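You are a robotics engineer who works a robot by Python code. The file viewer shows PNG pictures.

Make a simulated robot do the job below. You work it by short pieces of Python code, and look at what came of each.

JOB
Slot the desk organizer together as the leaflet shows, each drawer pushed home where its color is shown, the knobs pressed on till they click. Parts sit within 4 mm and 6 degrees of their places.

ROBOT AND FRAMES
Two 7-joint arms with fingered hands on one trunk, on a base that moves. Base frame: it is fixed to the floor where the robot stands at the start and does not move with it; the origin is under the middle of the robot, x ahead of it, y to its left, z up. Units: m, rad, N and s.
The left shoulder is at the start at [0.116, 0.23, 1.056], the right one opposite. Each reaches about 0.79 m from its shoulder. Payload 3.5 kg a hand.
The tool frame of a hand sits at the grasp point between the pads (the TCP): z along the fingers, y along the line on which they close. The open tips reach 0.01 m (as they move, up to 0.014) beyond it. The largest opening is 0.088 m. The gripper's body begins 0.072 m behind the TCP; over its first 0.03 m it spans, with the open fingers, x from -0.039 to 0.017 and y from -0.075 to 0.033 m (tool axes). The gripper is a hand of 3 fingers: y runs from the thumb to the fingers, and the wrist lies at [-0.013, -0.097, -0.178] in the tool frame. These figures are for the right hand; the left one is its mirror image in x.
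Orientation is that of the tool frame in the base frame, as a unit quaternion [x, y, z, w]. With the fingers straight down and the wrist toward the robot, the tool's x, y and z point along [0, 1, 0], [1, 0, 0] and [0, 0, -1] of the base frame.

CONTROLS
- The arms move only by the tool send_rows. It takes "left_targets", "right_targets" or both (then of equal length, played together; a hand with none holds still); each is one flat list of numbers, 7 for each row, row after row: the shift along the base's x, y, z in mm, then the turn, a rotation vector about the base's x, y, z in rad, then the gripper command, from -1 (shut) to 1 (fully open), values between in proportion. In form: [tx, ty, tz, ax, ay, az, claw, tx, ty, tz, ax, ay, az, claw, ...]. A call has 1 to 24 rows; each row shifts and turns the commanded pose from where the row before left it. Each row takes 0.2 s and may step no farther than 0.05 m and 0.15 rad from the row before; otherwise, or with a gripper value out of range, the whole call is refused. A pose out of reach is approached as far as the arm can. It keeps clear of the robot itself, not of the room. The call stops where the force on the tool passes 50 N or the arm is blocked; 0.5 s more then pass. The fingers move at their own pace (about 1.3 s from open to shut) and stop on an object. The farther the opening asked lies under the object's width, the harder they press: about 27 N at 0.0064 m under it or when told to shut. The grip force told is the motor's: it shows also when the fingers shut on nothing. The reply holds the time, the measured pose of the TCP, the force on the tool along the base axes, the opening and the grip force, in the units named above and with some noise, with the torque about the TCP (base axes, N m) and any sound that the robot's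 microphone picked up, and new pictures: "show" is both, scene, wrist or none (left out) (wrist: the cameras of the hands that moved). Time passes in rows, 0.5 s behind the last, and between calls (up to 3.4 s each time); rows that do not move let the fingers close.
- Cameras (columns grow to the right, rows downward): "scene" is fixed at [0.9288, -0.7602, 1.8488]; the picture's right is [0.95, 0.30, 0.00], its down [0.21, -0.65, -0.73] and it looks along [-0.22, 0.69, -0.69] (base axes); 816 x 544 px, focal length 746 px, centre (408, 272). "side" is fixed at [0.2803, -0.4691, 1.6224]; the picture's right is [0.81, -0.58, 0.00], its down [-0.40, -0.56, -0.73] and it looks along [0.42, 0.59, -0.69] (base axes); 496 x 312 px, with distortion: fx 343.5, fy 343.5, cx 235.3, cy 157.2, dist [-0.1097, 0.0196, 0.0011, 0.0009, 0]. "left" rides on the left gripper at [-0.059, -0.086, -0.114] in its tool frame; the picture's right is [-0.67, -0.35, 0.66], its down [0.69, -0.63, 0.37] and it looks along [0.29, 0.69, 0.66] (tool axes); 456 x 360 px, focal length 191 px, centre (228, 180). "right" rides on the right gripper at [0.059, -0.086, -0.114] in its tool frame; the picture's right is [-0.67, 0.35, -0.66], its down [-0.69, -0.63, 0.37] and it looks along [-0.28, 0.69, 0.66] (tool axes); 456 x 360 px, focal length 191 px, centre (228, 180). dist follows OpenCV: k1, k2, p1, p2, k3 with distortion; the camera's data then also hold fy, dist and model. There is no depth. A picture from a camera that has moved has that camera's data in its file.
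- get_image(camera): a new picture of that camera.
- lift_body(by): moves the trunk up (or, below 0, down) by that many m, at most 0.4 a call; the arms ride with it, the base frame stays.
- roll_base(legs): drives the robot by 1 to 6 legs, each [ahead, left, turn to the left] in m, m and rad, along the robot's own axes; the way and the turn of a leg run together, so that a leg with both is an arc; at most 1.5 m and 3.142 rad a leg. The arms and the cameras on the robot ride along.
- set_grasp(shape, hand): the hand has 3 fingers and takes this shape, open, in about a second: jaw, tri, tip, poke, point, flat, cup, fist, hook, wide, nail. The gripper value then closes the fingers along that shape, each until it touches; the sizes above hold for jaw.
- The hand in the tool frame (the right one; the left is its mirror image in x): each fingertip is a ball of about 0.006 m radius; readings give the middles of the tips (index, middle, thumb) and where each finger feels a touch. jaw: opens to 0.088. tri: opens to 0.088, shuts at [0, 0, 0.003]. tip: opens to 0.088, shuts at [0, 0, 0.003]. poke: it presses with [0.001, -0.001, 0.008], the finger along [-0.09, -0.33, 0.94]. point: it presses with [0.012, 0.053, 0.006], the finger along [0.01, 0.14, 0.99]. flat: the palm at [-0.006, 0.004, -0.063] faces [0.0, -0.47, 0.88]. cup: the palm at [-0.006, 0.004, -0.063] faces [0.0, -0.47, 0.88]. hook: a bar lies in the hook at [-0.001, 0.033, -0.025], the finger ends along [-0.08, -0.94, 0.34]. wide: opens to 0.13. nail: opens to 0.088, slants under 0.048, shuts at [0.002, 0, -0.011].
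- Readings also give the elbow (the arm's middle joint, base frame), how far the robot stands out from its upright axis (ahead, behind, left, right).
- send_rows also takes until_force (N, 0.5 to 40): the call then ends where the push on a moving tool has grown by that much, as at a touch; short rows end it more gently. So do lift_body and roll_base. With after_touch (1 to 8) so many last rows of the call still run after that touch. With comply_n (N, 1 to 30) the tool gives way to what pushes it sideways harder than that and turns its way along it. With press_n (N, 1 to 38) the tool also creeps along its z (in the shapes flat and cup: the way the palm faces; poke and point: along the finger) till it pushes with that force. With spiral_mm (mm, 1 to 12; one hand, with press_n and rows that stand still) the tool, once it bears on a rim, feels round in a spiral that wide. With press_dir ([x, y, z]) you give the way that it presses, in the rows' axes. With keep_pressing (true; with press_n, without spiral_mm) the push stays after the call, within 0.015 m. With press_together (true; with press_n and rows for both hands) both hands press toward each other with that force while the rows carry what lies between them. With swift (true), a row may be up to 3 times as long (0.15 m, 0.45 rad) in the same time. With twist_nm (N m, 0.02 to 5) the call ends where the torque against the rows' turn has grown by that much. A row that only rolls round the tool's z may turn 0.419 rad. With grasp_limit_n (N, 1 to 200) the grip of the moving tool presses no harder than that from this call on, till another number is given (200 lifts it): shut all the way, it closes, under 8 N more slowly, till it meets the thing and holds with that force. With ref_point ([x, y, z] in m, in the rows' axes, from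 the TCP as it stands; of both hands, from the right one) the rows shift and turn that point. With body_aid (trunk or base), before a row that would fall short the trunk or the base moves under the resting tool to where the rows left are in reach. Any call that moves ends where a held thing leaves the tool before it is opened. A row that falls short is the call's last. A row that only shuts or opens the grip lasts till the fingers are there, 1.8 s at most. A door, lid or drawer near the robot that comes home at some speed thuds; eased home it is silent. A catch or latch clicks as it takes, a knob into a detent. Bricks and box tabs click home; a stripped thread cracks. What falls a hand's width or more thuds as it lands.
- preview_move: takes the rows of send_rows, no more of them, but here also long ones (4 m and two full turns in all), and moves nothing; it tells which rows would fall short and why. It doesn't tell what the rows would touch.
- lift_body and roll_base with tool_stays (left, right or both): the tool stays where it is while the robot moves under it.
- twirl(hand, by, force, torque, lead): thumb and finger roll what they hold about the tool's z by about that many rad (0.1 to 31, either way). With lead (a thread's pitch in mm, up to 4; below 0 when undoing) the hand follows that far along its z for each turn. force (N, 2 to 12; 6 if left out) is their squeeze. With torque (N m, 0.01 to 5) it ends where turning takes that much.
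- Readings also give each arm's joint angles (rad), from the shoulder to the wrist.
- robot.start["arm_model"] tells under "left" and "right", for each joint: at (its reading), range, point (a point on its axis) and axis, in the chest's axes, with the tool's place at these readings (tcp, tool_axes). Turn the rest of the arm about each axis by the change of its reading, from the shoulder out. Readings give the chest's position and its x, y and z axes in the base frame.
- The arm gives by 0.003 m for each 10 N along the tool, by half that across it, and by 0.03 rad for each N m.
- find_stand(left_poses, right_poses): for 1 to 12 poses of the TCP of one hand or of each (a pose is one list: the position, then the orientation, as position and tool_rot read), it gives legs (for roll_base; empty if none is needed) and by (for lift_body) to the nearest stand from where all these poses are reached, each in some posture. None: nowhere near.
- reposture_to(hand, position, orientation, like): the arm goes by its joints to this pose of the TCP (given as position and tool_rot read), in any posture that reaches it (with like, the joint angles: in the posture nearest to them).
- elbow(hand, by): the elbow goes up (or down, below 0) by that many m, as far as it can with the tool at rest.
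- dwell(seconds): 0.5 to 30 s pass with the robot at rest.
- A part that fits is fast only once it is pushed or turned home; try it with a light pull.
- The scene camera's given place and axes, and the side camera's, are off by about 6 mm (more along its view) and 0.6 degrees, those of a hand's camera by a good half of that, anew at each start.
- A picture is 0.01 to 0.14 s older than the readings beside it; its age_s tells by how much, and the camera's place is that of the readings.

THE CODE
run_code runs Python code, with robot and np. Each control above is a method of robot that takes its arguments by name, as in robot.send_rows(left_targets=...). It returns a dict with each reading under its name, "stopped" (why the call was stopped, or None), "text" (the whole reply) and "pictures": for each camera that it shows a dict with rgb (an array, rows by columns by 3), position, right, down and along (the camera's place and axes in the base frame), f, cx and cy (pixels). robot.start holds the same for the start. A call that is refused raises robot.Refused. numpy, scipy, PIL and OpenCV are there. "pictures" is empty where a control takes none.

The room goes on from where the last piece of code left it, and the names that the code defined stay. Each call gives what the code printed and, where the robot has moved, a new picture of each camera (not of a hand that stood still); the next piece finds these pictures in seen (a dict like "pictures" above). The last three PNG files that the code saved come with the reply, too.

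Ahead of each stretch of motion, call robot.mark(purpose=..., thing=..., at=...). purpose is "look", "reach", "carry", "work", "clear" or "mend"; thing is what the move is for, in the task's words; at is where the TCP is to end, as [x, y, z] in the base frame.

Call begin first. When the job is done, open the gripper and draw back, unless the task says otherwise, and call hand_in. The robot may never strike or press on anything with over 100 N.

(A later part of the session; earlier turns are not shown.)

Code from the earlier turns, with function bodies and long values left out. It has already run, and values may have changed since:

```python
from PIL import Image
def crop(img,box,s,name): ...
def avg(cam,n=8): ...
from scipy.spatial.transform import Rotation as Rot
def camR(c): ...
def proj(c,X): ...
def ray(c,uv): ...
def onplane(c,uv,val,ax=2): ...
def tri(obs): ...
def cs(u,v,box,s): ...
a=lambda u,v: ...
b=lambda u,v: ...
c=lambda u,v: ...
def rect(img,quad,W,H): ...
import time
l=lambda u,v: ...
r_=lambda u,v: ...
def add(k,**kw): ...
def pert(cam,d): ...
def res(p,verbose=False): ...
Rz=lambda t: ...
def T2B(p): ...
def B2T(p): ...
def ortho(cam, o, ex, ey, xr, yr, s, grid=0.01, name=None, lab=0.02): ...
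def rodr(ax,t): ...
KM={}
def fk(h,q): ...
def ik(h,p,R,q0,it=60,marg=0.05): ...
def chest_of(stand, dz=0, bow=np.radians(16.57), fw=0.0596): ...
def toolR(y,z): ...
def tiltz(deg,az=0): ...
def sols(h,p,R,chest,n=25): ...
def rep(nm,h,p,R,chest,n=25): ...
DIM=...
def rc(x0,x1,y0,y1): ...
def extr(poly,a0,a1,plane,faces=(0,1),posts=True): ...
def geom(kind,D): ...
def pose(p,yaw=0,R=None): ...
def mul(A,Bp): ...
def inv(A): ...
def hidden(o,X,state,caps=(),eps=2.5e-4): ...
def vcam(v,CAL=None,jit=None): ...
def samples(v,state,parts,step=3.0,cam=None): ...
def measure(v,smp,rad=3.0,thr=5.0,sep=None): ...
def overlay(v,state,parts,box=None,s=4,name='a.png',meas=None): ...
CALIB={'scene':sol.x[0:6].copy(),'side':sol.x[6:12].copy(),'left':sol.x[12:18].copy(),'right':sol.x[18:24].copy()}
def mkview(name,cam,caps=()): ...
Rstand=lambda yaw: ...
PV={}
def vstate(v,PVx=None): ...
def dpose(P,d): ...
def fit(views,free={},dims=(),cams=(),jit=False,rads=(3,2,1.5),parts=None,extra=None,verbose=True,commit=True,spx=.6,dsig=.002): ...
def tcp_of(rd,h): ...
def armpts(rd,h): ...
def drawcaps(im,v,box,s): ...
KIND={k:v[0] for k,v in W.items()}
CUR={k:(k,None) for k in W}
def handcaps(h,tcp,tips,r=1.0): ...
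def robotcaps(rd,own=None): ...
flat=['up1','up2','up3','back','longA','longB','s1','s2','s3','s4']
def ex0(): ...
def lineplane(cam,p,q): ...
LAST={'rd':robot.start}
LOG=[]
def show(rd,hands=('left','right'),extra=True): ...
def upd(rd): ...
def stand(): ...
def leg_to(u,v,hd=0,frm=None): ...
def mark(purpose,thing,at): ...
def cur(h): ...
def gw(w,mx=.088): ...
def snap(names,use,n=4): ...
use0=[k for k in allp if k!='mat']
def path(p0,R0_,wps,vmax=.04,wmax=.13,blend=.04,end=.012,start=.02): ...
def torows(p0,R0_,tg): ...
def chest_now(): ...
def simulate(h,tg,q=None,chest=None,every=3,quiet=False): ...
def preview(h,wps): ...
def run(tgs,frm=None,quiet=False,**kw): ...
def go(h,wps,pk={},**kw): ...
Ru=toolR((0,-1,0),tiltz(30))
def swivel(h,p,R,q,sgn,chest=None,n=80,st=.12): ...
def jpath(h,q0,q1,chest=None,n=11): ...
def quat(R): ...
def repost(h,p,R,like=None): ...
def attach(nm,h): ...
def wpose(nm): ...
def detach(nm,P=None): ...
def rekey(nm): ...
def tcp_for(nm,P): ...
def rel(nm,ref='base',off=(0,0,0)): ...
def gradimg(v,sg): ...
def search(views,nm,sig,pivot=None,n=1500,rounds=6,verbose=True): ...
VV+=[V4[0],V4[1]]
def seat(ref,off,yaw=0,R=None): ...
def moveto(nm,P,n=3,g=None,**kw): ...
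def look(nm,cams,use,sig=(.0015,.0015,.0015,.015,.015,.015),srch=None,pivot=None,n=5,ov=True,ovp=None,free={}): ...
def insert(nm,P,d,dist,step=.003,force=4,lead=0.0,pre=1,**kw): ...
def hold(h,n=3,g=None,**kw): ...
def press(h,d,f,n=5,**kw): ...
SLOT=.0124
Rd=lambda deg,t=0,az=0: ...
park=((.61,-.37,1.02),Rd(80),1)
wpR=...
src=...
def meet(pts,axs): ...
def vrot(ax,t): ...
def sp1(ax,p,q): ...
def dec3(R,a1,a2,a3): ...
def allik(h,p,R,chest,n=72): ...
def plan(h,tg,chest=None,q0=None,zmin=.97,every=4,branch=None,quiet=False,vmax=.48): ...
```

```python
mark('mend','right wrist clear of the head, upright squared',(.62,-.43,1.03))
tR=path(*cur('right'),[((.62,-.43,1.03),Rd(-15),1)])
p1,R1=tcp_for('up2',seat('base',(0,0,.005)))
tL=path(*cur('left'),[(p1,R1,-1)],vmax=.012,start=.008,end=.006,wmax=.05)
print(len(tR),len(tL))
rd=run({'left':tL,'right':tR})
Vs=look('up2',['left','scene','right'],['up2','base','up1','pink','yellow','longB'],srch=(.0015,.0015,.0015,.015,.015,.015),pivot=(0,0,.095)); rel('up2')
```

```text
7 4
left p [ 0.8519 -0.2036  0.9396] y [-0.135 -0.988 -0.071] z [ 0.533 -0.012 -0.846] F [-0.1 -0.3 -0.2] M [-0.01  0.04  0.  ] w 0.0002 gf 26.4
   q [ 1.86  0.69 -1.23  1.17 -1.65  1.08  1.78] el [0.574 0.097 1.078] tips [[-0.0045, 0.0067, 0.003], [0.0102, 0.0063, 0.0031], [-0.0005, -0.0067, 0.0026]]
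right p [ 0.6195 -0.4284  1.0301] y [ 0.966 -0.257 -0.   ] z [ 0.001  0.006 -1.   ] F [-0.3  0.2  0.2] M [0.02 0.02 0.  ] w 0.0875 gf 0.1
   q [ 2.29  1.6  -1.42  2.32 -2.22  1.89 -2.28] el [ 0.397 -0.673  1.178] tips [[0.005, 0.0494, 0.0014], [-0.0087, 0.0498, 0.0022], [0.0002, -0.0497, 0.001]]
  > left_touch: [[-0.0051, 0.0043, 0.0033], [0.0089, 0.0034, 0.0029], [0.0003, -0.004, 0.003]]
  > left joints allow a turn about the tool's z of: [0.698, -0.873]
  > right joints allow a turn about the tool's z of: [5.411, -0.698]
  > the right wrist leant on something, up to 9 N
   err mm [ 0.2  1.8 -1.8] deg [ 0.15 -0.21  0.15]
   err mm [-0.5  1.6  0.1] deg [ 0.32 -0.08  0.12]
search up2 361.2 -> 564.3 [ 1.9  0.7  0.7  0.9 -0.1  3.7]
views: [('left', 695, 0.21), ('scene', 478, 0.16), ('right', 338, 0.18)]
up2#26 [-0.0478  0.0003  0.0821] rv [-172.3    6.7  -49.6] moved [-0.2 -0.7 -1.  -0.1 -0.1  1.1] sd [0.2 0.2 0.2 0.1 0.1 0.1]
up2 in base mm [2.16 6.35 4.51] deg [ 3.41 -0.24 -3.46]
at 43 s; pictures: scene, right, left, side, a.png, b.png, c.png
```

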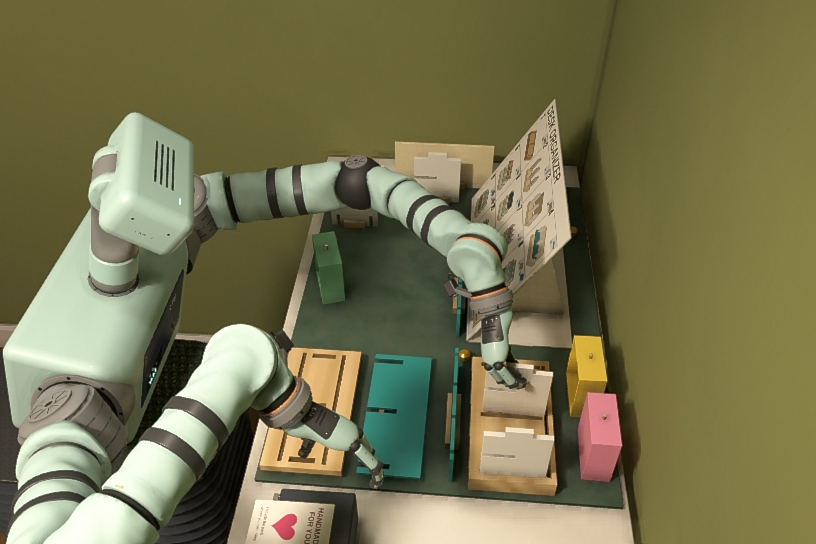

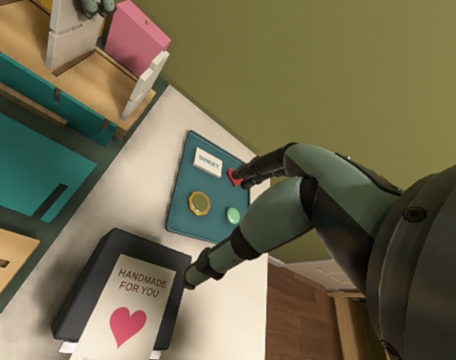

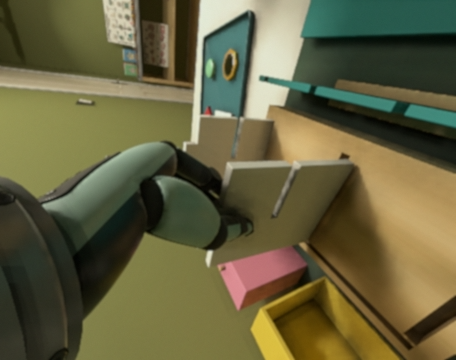

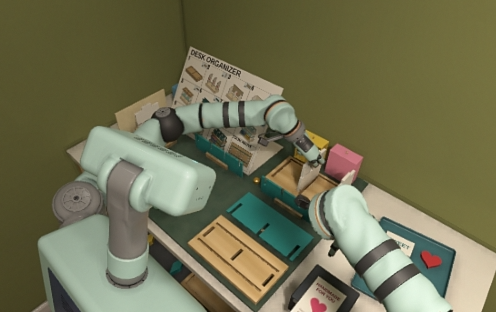

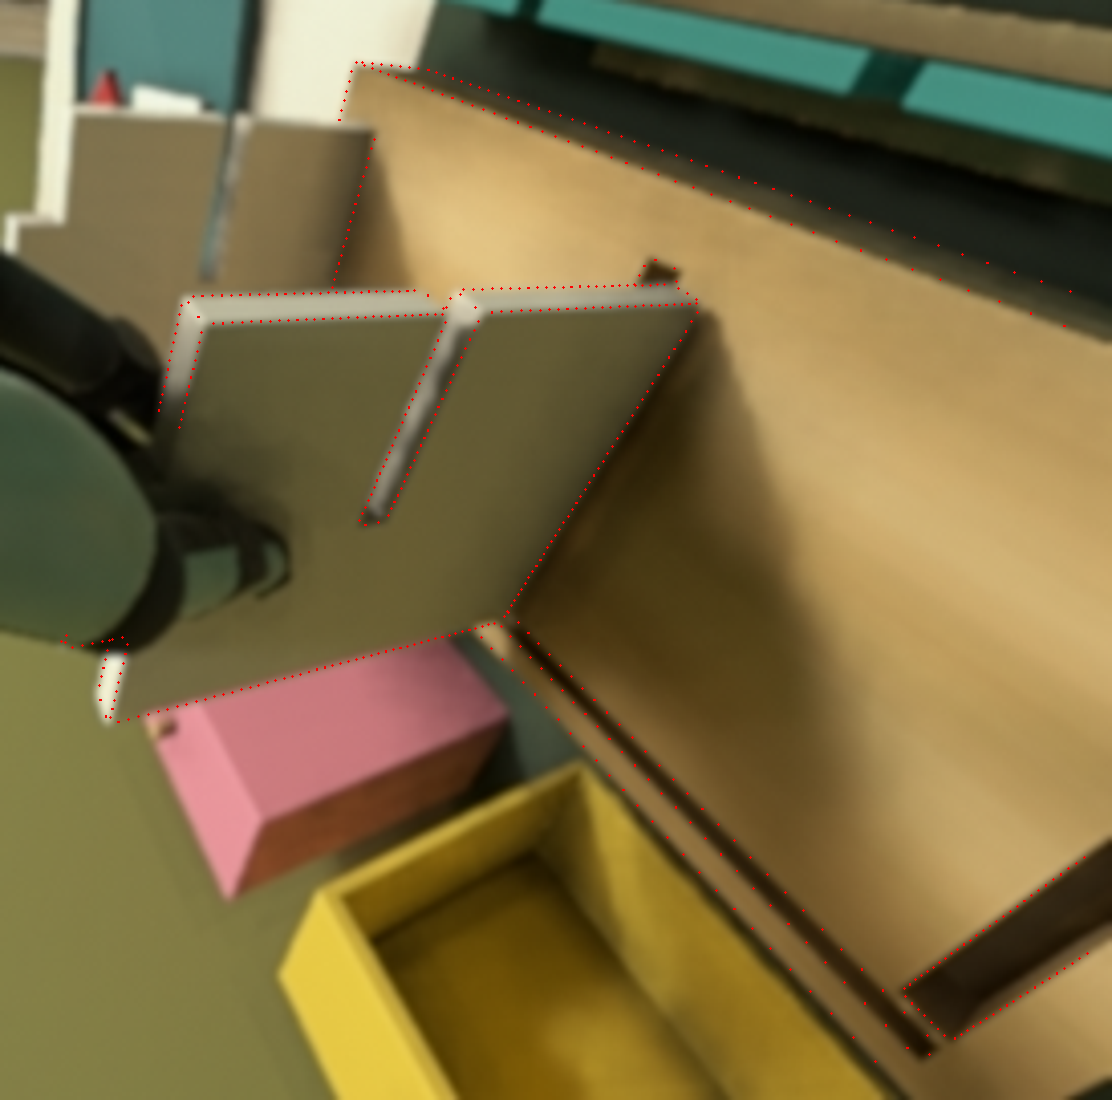

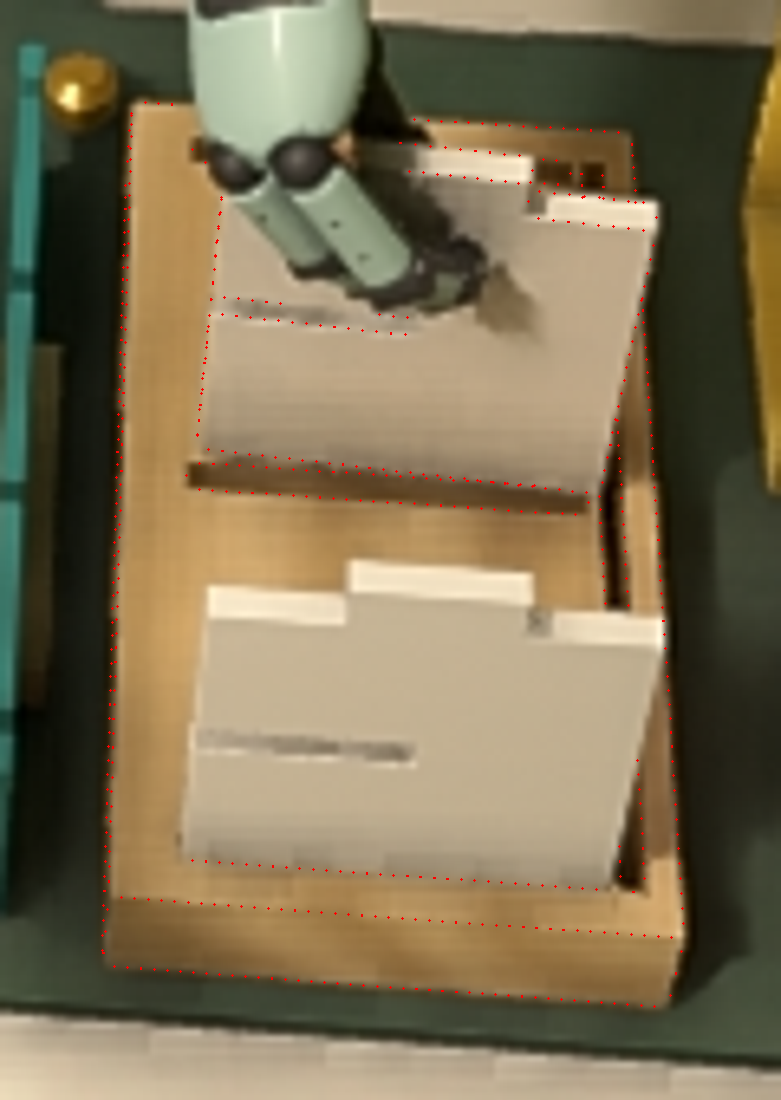

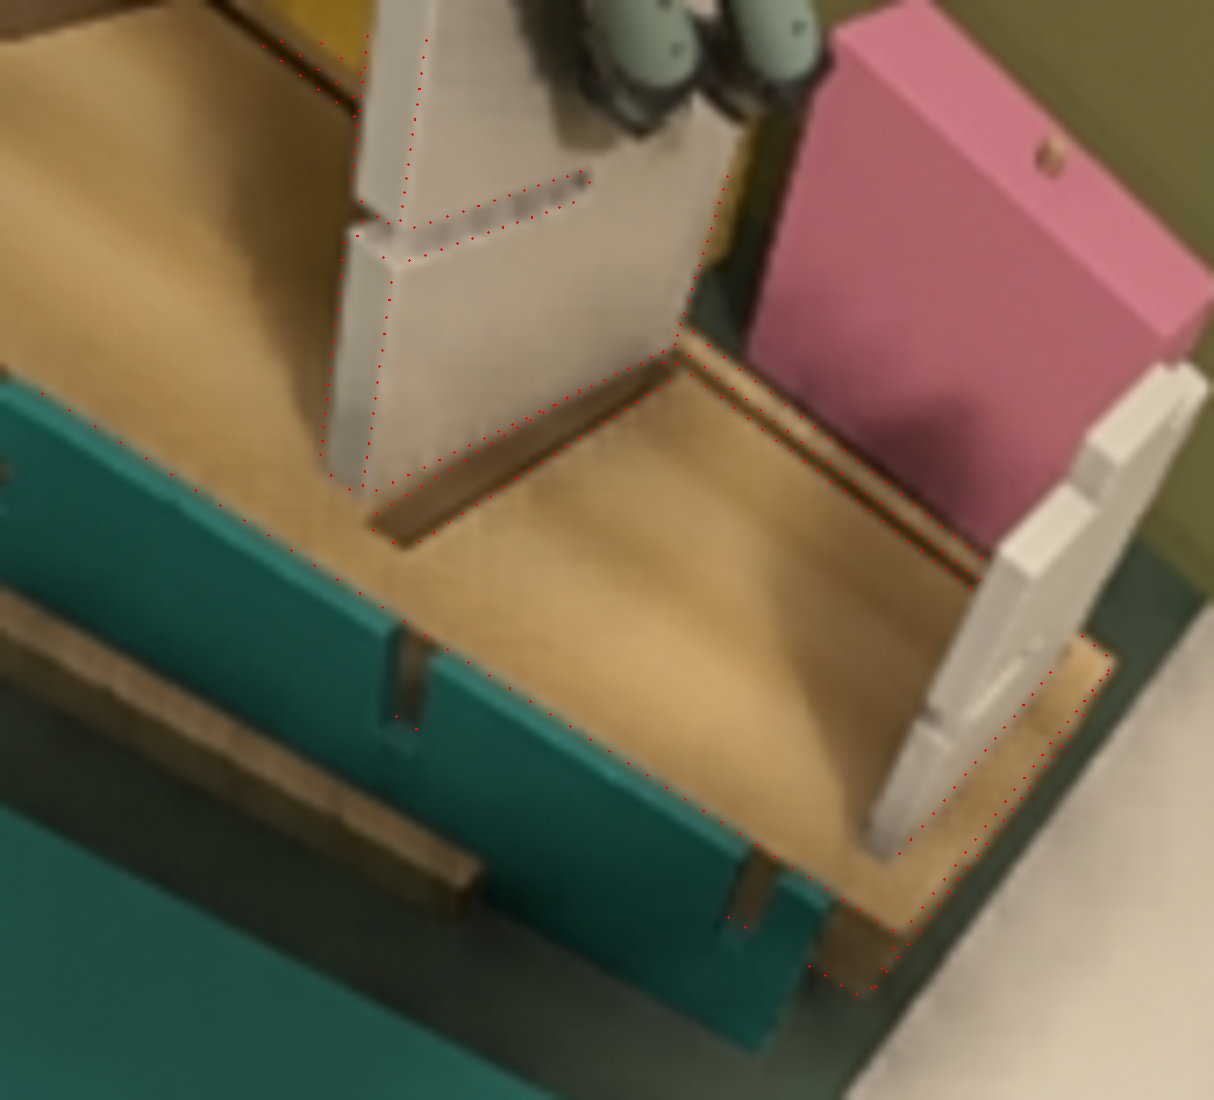

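```python
mark('carry','upright',tcp_for('up2',seat('base',(0,0,-SLOT)))[0])
moveto('up2',seat('base',(0,0,.003)),n=2)
Vs=look('up2',['left','scene','right'],['up2','base','up1','pink','yellow','longB'],srch=(.001,.001,.001,.012,.012,.012),pivot=(0,0,.095),ov=False); rel('up2')
```

```text
left p [ 0.8499 -0.2043  0.9393] y [-0.075 -0.997 -0.014] z [ 0.53  -0.027 -0.847] F [-0.1  0.5 -0.1] M [-0.06  0.01  0.03] w 0.0002 gf 27.2
   q [ 1.84  0.72 -1.22  1.24 -1.68  1.    1.91] el [0.573 0.107 1.068] tips [[-0.0045, 0.0067, 0.003], [0.0102, 0.0063, 0.0031], [-0.0005, -0.0067, 0.0026]]
  > left_touch: [[-0.0046, 0.0035, 0.0029], [0.0103, 0.0032, 0.003], [-0.0001, -0.0041, 0.0028]]
  > left joints allow a turn about the tool's z of: [0.873, -0.524]
   err mm [-0.4  0.2  1. ] deg [0.15 0.03 0.02]
search up2 521.0 -> 596.9 [-1.1  0.3  0.5  0.1  0.3 -0.6]
views: [('left', 703, 0.25), ('scene', 461, 0.17), ('right', 318, 0.22)]
up2#27 [-0.0486 -0.0002  0.0827] rv [-172.4    6.6  -49.1] moved [-0.2 -1.1 -0.2 -0.  -0.   0.7] sd [0.2 0.2 0.2 0.1 0.1 0.1]
up2 in base mm [-0.75  1.    3.03] deg [ 0.25 -0.31 -0.03]
at 44 s; pictures: scene, left, side
```

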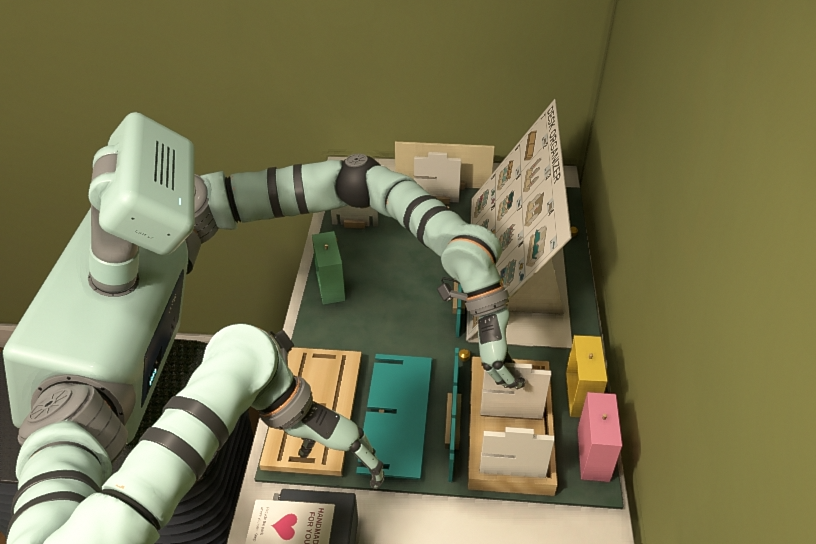

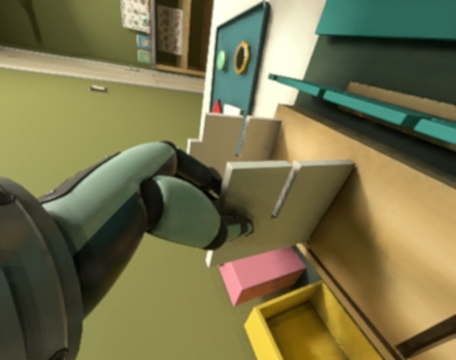

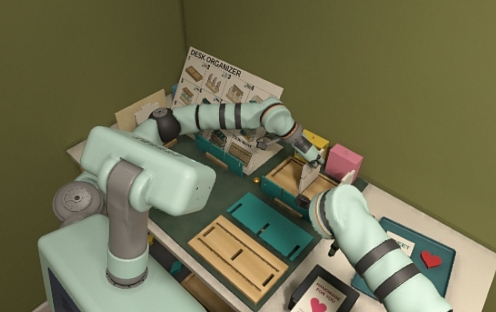

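```python
rd=insert('up2',seat('base',(-.0002,0,0)),(0,0,-1),.019,force=5)
rel('up2')
```

```text
STOPPED: stopped in row 8 (left hand): the force on the tool changed by as much as was asked; the commanded pose now lies on the row's line, as far along as the tool got
left p [ 0.8497 -0.2051  0.9233] y [-0.076 -0.997 -0.003] z [ 0.525 -0.038 -0.85 ] F [-0.3  0.9  1.7] M [-0.03  0.03  0.02] w 0.0005 gf 27.6
   q [ 1.8   0.71 -1.21  1.23 -1.68  0.98  1.91] el [0.574 0.105 1.061] tips [[-0.0045, 0.0067, 0.003], [0.009, 0.0065, 0.0027], [0.0012, -0.0077, 0.0028]]
  > left_touch: [[-0.0058, 0.0042, 0.0033], [0.0088, 0.0032, 0.0032], [0.0007, -0.0049, 0.0036]]
  > left joints allow a turn about the tool's z of: [0.873, -0.524]
  > stopped in row 8 (left hand): the force on the tool changed by as much as was asked; the commanded pose now lies on the row's line, as far along as the tool got
   err mm [-1.2 -0.3  3. ] deg [-0.4   0.04 -0.11]
up2 in base mm [ -1.51  -0.98 -12.99] deg [-0.4   0.04 -0.11]
at 46 s; pictures: scene, left, side
```

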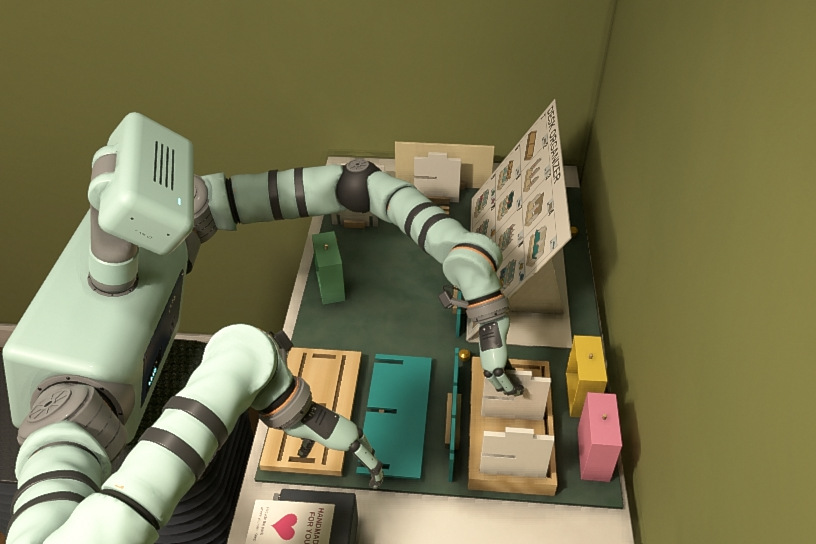

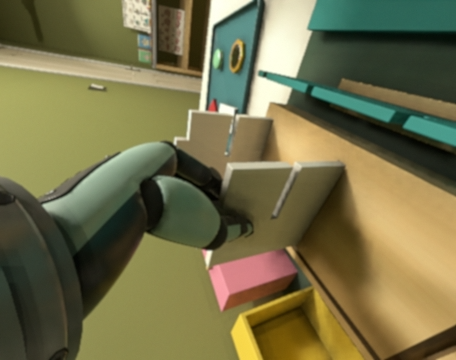

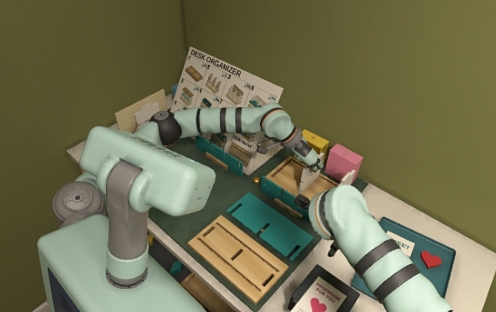

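```python
Vs=snap(['right','scene','side'],['up2'])
def showtool(v,h,pts,box,s,name):
    im=Image.fromarray(v['cam']['rgb']).crop(box); im=im.resize((int(im.width*s),int(im.height*s)),Image.BICUBIC); drawcaps(im,v,np.array(box[:2]),s); im.save(name)
showtool(Vs[1],'left',[],(440,270,580,420),7,'a.png'); showtool(Vs[2],'left',[],(250,90,350,200),9,'b.png')
crop(Vs[2]['cam']['rgb'],(250,90,350,200),9,'c.png')
R3=toolR((0,1,0),tiltz(25))
p,R=cur('left'); pg3=PV['up3'][0]+[0,0,.098]
w=[(p+[-.02,0,.065],Ru,0),((.72,-.04,1.02),Rd(-130,10),0),((.68,.15,1.03),Rd(180),0),(pg3+[-.012,-.02,.075],R3,0),(pg3,R3,0),(pg3+[0,0,.05],R3,0),((.715,.0,.995),R3,0),((.85,-.1,.99),R3,0),((.853,-.099,.925),R3,0)]
plan('left',path(p,R,w),q0=LAST['rd']['left_joint angles']); preview('left',w)
```

```text
cost 6.67 min margin 0.05
   0 [ 0.844 -0.205  0.942] [ 1.87  0.72 -1.3   1.23 -1.61  0.94  1.95] el [0.57 0.1  1.08] wr [ 0.77 -0.1   1.1 ]
   4 [ 0.781 -0.131  1.002] [ 2.01  0.92 -1.35  1.3  -1.34  1.36  1.53] el [0.54 0.15 1.14] wr [ 0.76 -0.04  1.18]
   8 [ 0.717 -0.021  1.021] [ 2.26  1.06 -1.78  1.23 -1.15  1.95  0.7 ] el [0.51 0.17 1.19] wr [0.76 0.04 1.21]
   12 [0.693 0.089 1.027] [ 2.42  1.04 -2.21  1.09 -1.51  2.59 -0.43] el [0.5  0.17 1.21] wr [0.78 0.11 1.21]
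   16 [0.681 0.181 1.023] [ 2.54  1.07 -2.45  1.18 -1.89  2.67 -1.14] el [0.48 0.18 1.23] wr [0.76 0.14 1.2 ]
   20 [0.682 0.252 1.008] [ 2.5   1.36 -2.2   1.47 -2.32  2.47 -1.28] el [0.44 0.25 1.21] wr [0.71 0.16 1.19]
   24 [0.684 0.323 0.993] [ 1.87  1.69 -1.42  1.72 -2.75  2.28 -1.58] el [0.38 0.31 1.14] wr [0.64 0.22 1.16]
   28 [0.692 0.384 0.939] [ 0.33  1.82 -0.1   1.77 -2.57  1.57 -1.47] el [0.32 0.33 1.12] wr [0.61 0.29 1.09]
   32 [0.701 0.313 0.965] [ 1.07  1.74 -0.67  1.89 -2.74  1.91 -1.54] el [0.35 0.33 1.11] wr [0.61 0.22 1.12]
   36 [0.708 0.155 0.98 ] [ 2.16  1.47 -1.69  2.03 -2.68  2.2  -1.27] el [0.43 0.27 1.17] wr [0.62 0.06 1.14]
   40 [0.725 0.002 0.994] [ 2.37  1.   -1.81  1.86 -2.45  2.24 -1.03] el [0.51 0.15 1.21] wr [ 0.64 -0.09  1.15]
   44 [ 0.838 -0.091  0.982] [ 2.3   0.52 -1.89  1.1  -2.3   2.06 -1.2 ] el [0.55 0.02 1.18] wr [ 0.75 -0.19  1.14]
   47 [ 0.853 -0.099  0.925] [ 2.18  0.45 -1.89  1.01 -2.32  1.97 -1.13] el [0.57 0.   1.14] wr [ 0.77 -0.2   1.08]
every row is in reach
left fingertips at the last pose, as now bent (base frame): [[0.86, 0.086, 0.924], [0.848, 0.082, 0.918], [0.858, 0.07, 0.921]]
at 46 s; pictures: scene, side, a.png, b.png, c.png
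```

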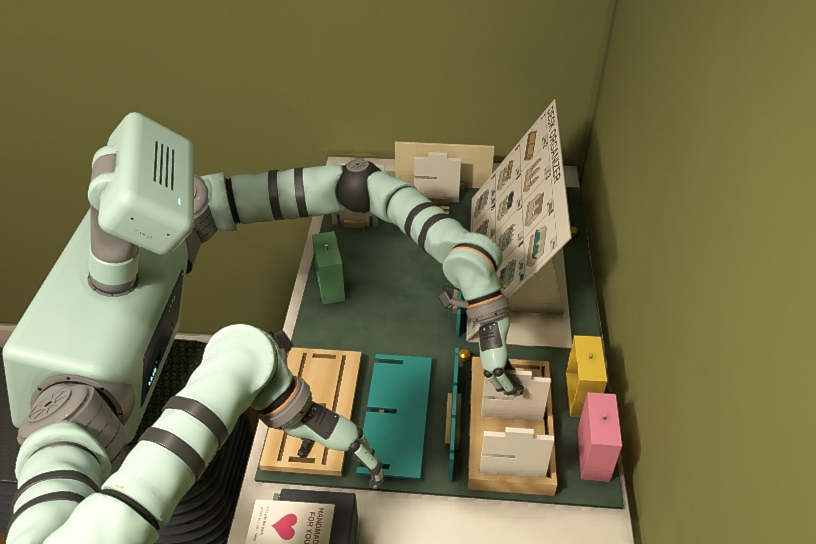

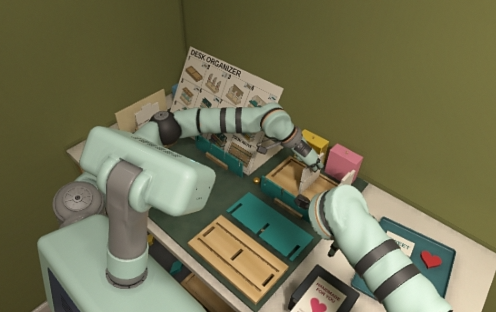

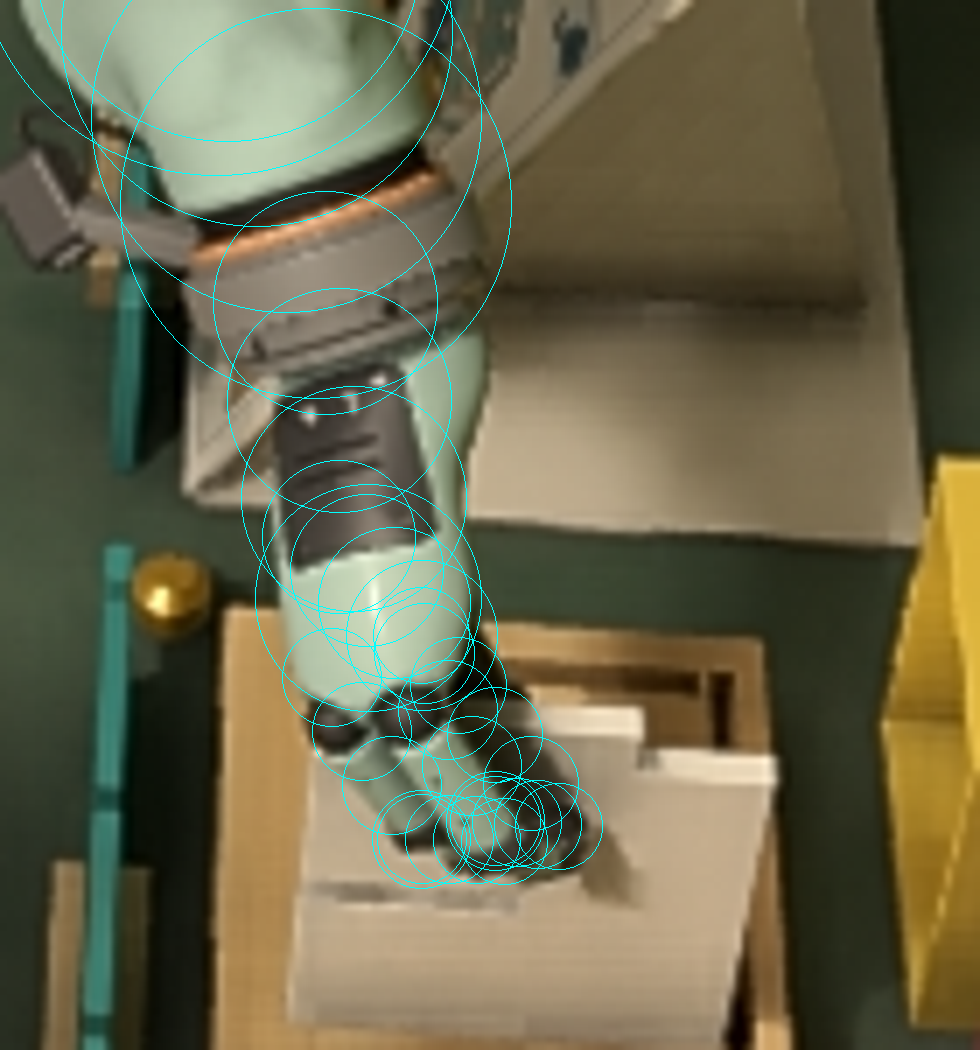

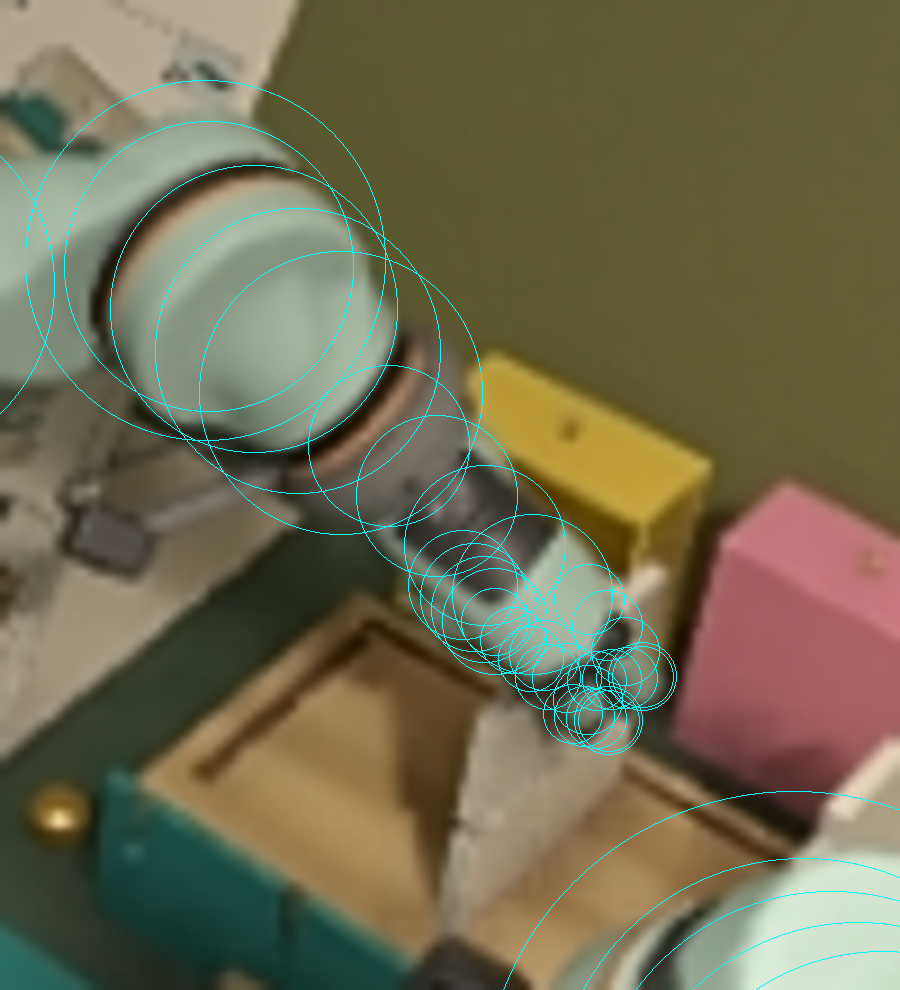

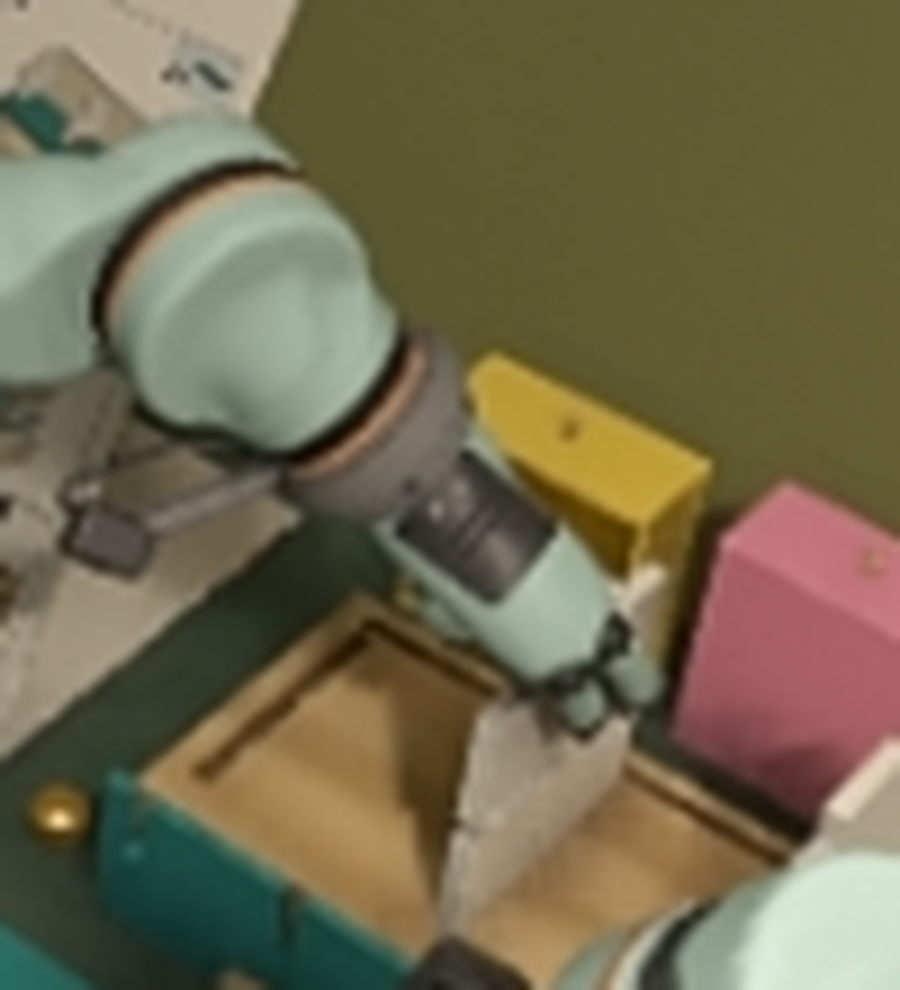

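```python
detach('up2',seat('base',(0,0,-SLOT)))
g=gw(.026); R3=toolR((0,1,0),tiltz(25)); zt=tiltz(28)
def Rt(deg,t=28,az=0):   # like Rd, but a pure roll about the tilted finger axis
    return Rot.from_rotvec(np.radians(t)*np.array([np.sin(np.radians(az)),-np.cos(np.radians(az)),0])).as_matrix()@Rd(deg)
p,R=cur('left'); pg3=PV['up3'][0]+[0,.0005,.098]
w=[(p+[-.02,0,.06],Ru,g),((.76,-.1,1.0),Rt(-140),g),((.71,.08,1.0),Rt(-210),g),(pg3+[-.012,-.06,.08],R3,g),(pg3+[-.006,0,.05],R3,g),(pg3,R3,g)]
tg=path(p,R,w,start=.01,end=.008,blend=.02)
pl=plan('left',tg,q0=LAST['rd']['left_joint angles']); preview('left',w)
if pl and pl[0]<100:
    mark('clear','upright',p+[-.02,0,.06]); run({'left':[(p,R,gw(.03))]},quiet=True)
    mark('reach','upright',pg3); rd=go('left',w,dict(start=.01,end=.008,blend=.02))
```

```text
cost 3.10 min margin 0.06
   0 [ 0.847 -0.205  0.933] [ 1.8   0.7  -1.2   1.22 -1.7   0.98  1.92] el [0.57 0.1  1.07] wr [ 0.77 -0.1   1.09]
   4 [ 0.807 -0.171  0.989] [ 1.91  0.8  -1.18  1.29 -1.63  1.3   1.65] el [0.56 0.13 1.11] wr [ 0.75 -0.08  1.16]
   8 [ 0.766 -0.109  0.998] [ 1.93  0.88 -1.16  1.3  -1.7   1.78  1.01] el [0.55 0.14 1.12] wr [ 0.75 -0.05  1.19]
   12 [ 0.742 -0.037  1.   ] [ 2.11  0.99 -1.46  1.34 -1.69  2.03  0.38] el [0.53 0.16 1.16] wr [ 0.74 -0.02  1.2 ]
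   16 [0.722 0.038 1.   ] [ 2.24  1.12 -1.68  1.5  -1.89  2.21 -0.18] el [0.5  0.19 1.19] wr [0.72 0.   1.2 ]
   20 [0.705 0.134 0.997] [ 2.17  1.34 -1.62  1.73 -2.36  2.41 -0.8 ] el [0.46 0.25 1.17] wr [0.68 0.06 1.18]
   24 [0.693 0.256 0.991] [ 1.74  1.65 -1.22  1.88 -2.75  2.31 -1.41] el [0.39 0.31 1.13] wr [0.63 0.16 1.16]
   28 [0.691 0.383 0.96 ] [ 0.27  1.73  0.11  1.77 -2.7   1.75 -1.65] el [0.32 0.34 1.1 ] wr [0.6  0.29 1.12]
   31 [0.697 0.392 0.908] [ 0.38  1.71 -0.15  1.74 -2.68  1.58 -1.5 ] el [0.33 0.34 1.09] wr [0.61 0.3  1.06]
every row is in reach
left fingertips at the last pose, as now bent (base frame): [[0.608, 0.535, 0.906], [0.595, 0.532, 0.9], [0.605, 0.519, 0.904]]
left p [0.6967 0.3912 0.9066] y [-0.001  1.    -0.003] z [ 0.425 -0.002 -0.905] F [ 0.4 -0.5 -0.4] M [ 0.04  0.03 -0.01] w 0.0244 gf 0.1
   q [ 2.26  1.88 -2.18  1.75 -2.51  1.38 -1.35] el [0.327 0.322 1.132] tips [[-0.0051, 0.0198, 0.0048], [0.0091, 0.0191, 0.0031], [0.0, -0.0204, 0.0033]]
  > left joints allow a turn about the tool's z of: [1.222, -4.887]
   err mm [-0.6 -1.2 -1. ] deg [-0.17 -0.18  0.04]
at 56 s; pictures: scene, left, side
```

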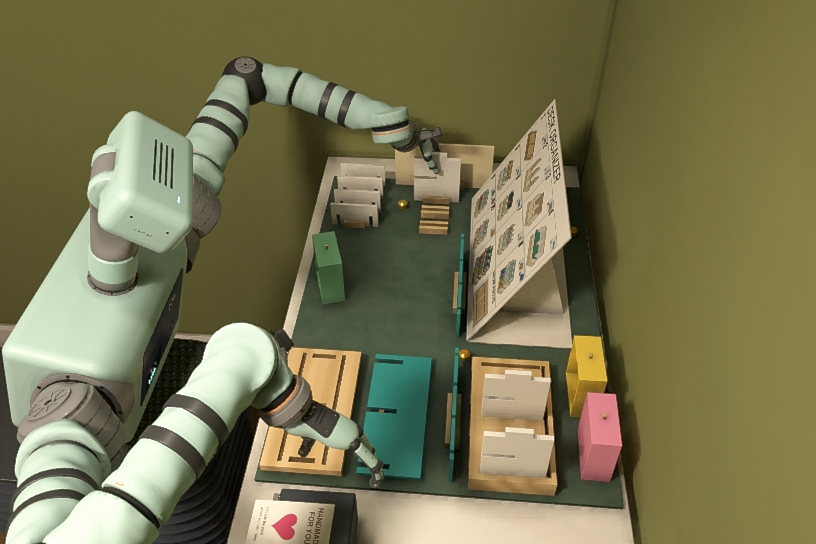

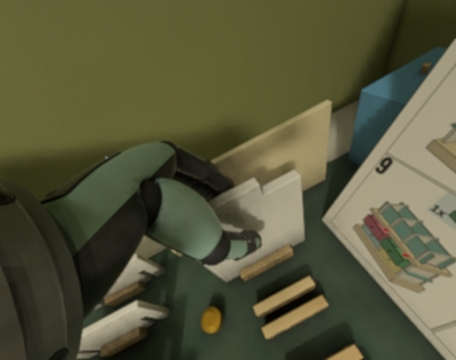

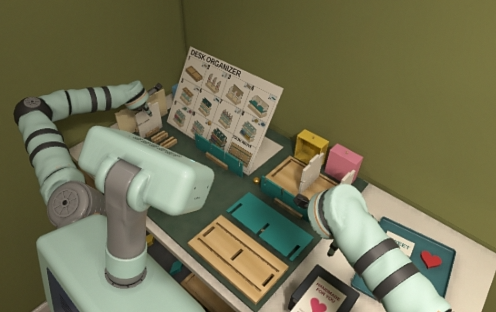

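```python
Vs=snap(['left','scene'],['up3','back','up1','up2','base','s2','s3','s4'])
cam=vcam(Vs[0]); print([B2T(onplane(cam,uv,.9076)) for uv in ((361,90),(409,96),(443,48))],B2T(onplane(cam,(428,64),.9145)))
fit(Vs,{'up3':(.001,.001,.001,0,0,.005),'back':(.002,.002,.001,0.01,0.01,.005),CUR['up2'][0]:(.001,.001,.001,.02,.01,.01)},dims=['kL','kH','kT'],rads=(3,2,1.5),jit=True); rel('up2')
overlay(Vs[0],vstate(Vs[0]),Vs[0]['use'],(190,20,456,300),4,'a.png'); VB1=Vs[0]
```

```text
[array([0.8674, 0.4577, 0.9076]), array([0.8806, 0.4205, 0.9076]), array([0.962 , 0.4564, 0.9076])] [0.9184 0.4383 0.9145]
views: [('left', 293, 0.27), ('scene', 419, 0.19)]
up3 [0.6995 0.3912 0.8108] rv [ 0.   0.  -0.2] moved [ 2.2 -0.7  1.2  0.   0.   0. ] sd [0.3 0.4 0.4 0.  0.  0.2]
back [0.7101 0.4463 0.81  ] rv [-0.1 -0.2 89.8] moved [ 0.8  1.6  0.4  0.1 -0.2  0. ] sd [0.5 0.7 0.7 0.5 0.3 0.2]
up2#28 [ 0.8534 -0.2037  0.8281] rv [ 0.4  0.1 -0.1] moved [-0.1  0.2  0.2  0.4  0.1 -0.1] sd [0.6 0.8 0.9 0.5 0.4 0.4]
{'kL': (np.float64(218.5), np.float64(1.1)), 'kH': (np.float64(112.1), np.float64(0.9)), 'kT': (np.float64(6.4), np.float64(0.6))}
up2 in base mm [ -0.05   0.23 -12.25] deg [ 0.43  0.06 -0.12]
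at 56 s; pictures: a.png
```

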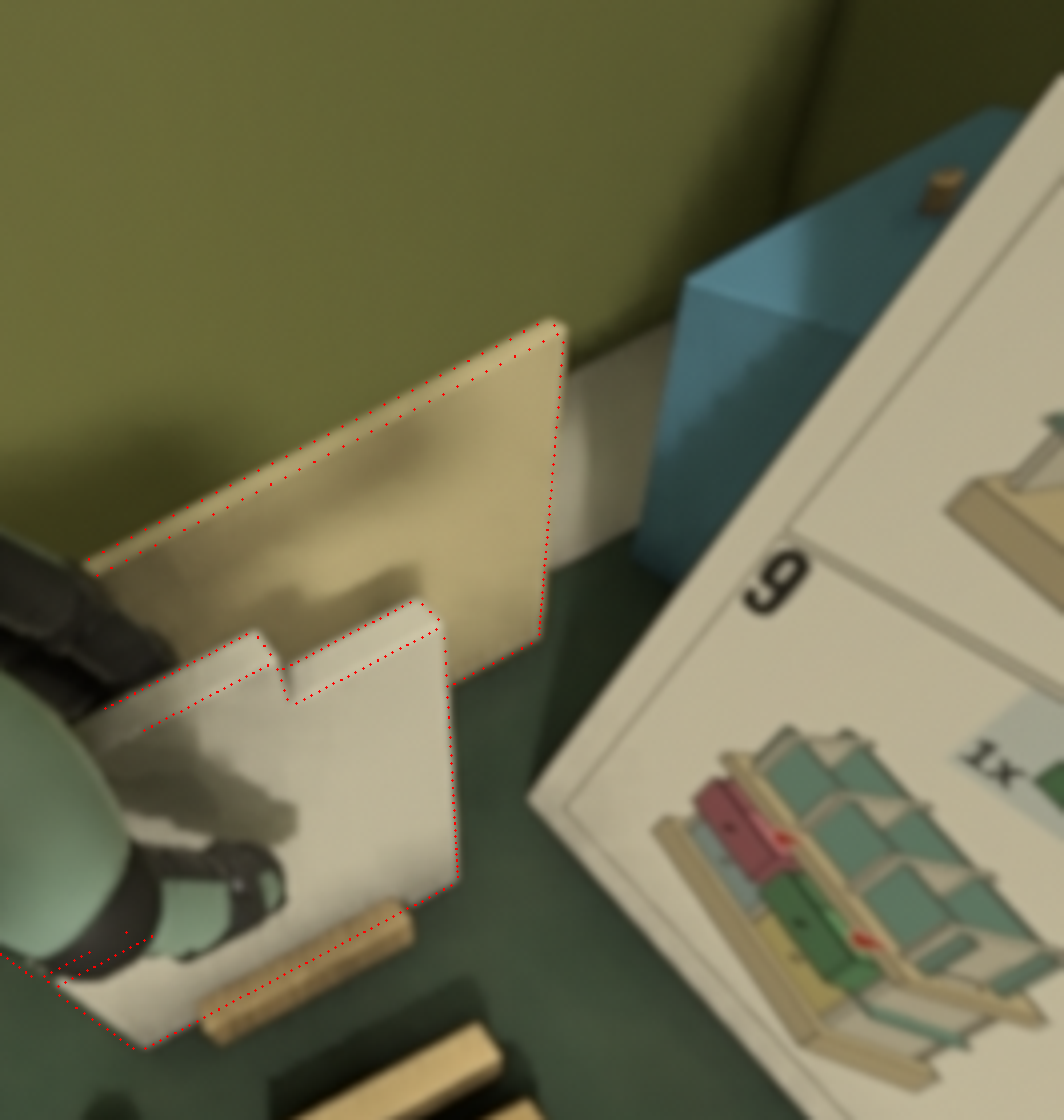

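```python
KIND['blue']='drawer'; PV['blue']=pose((.9147,.4355,.9076),R=Rstand(-90.8)); CUR['blue']=('blue',None)
VB1['objs']['blue']=('drawer','blue',None); VB1['use']+=['blue']
DIM['kT']=.005
VV.append(VB1)
def ex1():
    z=[PV[k][0][2] for k in flat]+[PV['base'][0][2]-DIM['bH']]+[PV[k][0][2]-DIM['wD'] for k in ('green','yellow','pink','blue')]
    return (np.array(z)-np.mean(z))/.0002
PV['back']=pose(PV['back'][0],90)
fr={k:(.002,.002,.002,0,0,.01) for k in use0+['blue']}; fr['up1#18']=(.002,.002,.002,.02,.02,.02)
t0=time.time()
fit(VV,fr,dims=['bU','bV','bH','uU','uH','tabH','kL','kH','kT','wW','wH','wD','tU','tV','hU','hV'],cams=list(CALIB),rads=(2.5,1.5),extra=ex1,jit=True,dsig=.001)
print(time.time()-t0,[(v['jit']*1e3).round(1) for v in VV if v.get('jit') is not None])
```

```text
views: [('scene', 1120, 0.15), ('side', 479, 0.08), ('left', 468, 0.31), ('right', 509, 0.14), ('left', 530, 0.24), ('right', 799, 0.11), ('left', 541, 0.21), ('left', 587, 0.35), ('left', 513, 0.16), ('scene', 839, 0.14), ('left', 546, 0.34), ('left', 407, 0.37)]
base [ 0.8538 -0.2038  0.8408] rv [ 0.   0.  -0.1] moved [ 0.4  0.1  0.4  0.   0.  -0. ] sd [0.4 0.3 0.4 0.  0.  0.1]
top [ 0.5276 -0.2028  0.8342] rv [ 0.   0.  -0.1] moved [ 0.2  0.4  0.3  0.   0.  -0.1] sd [0.4 0.3 0.4 0.  0.  0.1]
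shelf [ 0.6653 -0.1992  0.8257] rv [  0.    0.  179.3] moved [ 0.3  0.3  0.2  0.   0.  -0.1] sd [0.4 0.4 0.5 0.  0.  0.1]
up1 [0.6979 0.288  0.81  ] rv [ 0.   0.  -0.2] moved [ 0.7  0.2  0.4  0.   0.  -0. ] sd [0.3 0.2 0.4 0.  0.  0.1]
up2 [0.6981 0.34   0.8098] rv [ 0.  0. -0.] moved [ 0.8 -0.   0.1  0.   0.   0.2] sd [0.3 0.2 0.4 0.  0.  0.1]
up3 [0.6991 0.392  0.8102] rv [0.  0.  0.3] moved [-0.4  0.8 -0.6  0.   0.   0.4] sd [0.3 0.2 0.4 0.  0.  0.1]
back [0.7107 0.4469 0.81  ] rv [ 0.   0.  89.9] moved [ 0.6  0.6  0.   0.   0.  -0.1] sd [0.4 0.5 0.5 0.  0.  0.2]
longA [0.7605 0.0968 0.8101] rv [ 0.   0.  -0.1] moved [ 0.5  0.3  0.4  0.   0.  -0. ] sd [0.3 0.4 0.4 0.  0.  0.2]
longB [ 0.7599 -0.2034  0.8101] rv [ 0.   0.  -0.1] moved [ 0.3  0.1  0.4  0.   0.  -0. ] sd [0.4 0.3 0.4 0.  0.  0.1]
s1 [0.528  0.2932 0.81  ] rv [ 0.  0. -0.] moved [ 0.6  0.5  0.3  0.   0.  -0.1] sd [0.3 0.3 0.4 0.  0.  0.2]
s2 [0.528  0.3412 0.8101] rv [0.  0.  0.1] moved [ 0.7  0.3  0.4  0.   0.  -0.1] sd [0.3 0.3 0.5 0.  0.  0.3]
s3 [0.5282 0.3892 0.8101] rv [0.  0.  0.8] moved [0.6 0.4 0.4 0.  0.  0.5] sd [0.4 0.3 0.5 0.  0.  0.2]
s4 [0.5271 0.4363 0.8101] rv [ 0.   0.  -0.4] moved [-0.3 -0.1  0.5  0.   0.  -0.4] sd [0.5 0.4 0.5 0.  0.  0.3]
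green [0.5045 0.102  0.9083] rv [ 117.8   18.3 -117.8] moved [ 0.4  0.5  0.4  0.   0.  -0. ] sd [0.3 0.3 0.4 0.  0.  0.2]
yellow [ 0.9761 -0.1276  0.9083] rv [ 127.1    0.4 -127.1] moved [ 0.4 -0.   0.4  0.   0.  -0.1] sd [0.4 0.4 0.4 0.  0.  0.2]
pink [ 0.986  -0.2452  0.908 ] rv [ 1.2 90.  -1.2] moved [ 0.3 -0.1  0.4  0.   0.  -0.1] sd [0.4 0.4 0.4 0.  0.  0.2]
blue [0.9138 0.4352 0.9082] rv [ 69.7  69.  -69.7] moved [-0.9 -0.3  0.6  0.   0.   0.3] sd [0.7 0.7 0.5 0.  0.  0.5]
up1#18 [-0.0472 -0.0037  0.0829] rv [-173.1    0.2  -48.2] moved [ 0.4  0.  -0.2 -0.  -0.   0.1] sd [0.4 0.4 0.5 0.2 0.2 0.2]
{'bU': (np.float64(132.9), np.float64(0.3)), 'bV': (np.float64(240.6), np.float64(0.3)), 'bH': (np.float64(30.7), np.float64(0.2)), 'uU': (np.float64(100.2), np.float64(0.2)), 'uH': (np.float64(112.6), np.float64(0.1)), 'tabH': (np.float64(13.2), np.float64(0.1)), 'kL': (np.float64(218.0), np.float64(0.5)), 'kH': (np.float64(112.4), np.float64(0.4)), 'kT': (np.float64(6.2), np.float64(0.5)), 'wW': (np.float64(94.6), np.float64(0.2)), 'wH': (np.float64(44.2), np.float64(0.1)), 'wD': (np.float64(98.2), np.float64(0.2)), 'tU': (np.float64(128.2), np.float64(0.2)), 'tV': (np.float64(240.7), np.float64(0.3)), 'hU': (np.float64(100.7), np.float64(0.4)), 'hV': (np.float64(240.7), np.float64(0.5))}
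scene [ -2.1   0.3   3.3   3.6  -8.5 -15.2] sd [1.3 1.2 0.8 0.8 0.9 0.8]
side [ 0.2 -0.8 -3.7 -0.6  0.5  4.6] sd [1.7 2.2 1.  2.1 1.5 1. ]
left [-2.1 -0.9  6.2  1.1  3.7 -1.4] sd [0.4 0.3 0.4 0.9 0.8 0.8]
right [-0.5  0.6 -1.1 -6.1  1.5  1.4] sd [0.7 0.7 0.6 1.5 1.6 1.5]
20.140488624572754 [array([ 0.4, -0.1,  0. , -0.4, -1.4, -1. ]), array([-0.1,  0. , -0.3, -1.1,  0.1, -0.8]), array([-0. , -0.2,  0.3,  0.2,  0.9,  0.2]), array([ 0.1, -0. ,  0.3,  0.5, -0. ,  0.9]), array([ 0.8,  0.7, -0.1,  0.5, -0.5,  0.2]), array([-0.2, -0.3,  0. , -0.5, -0.1,  0.1]), array([-0.2, -0.2,  0. , -0.4,  0.6,  0.7]), array([-0.6, -0.2, -0.3,  0.3,  0.5,  0. ]), array([-0.2,  0.3,  0.1,  0.4,  0.3, -0.4])]
at 56 s; pictures: none, as the robot has not moved
```

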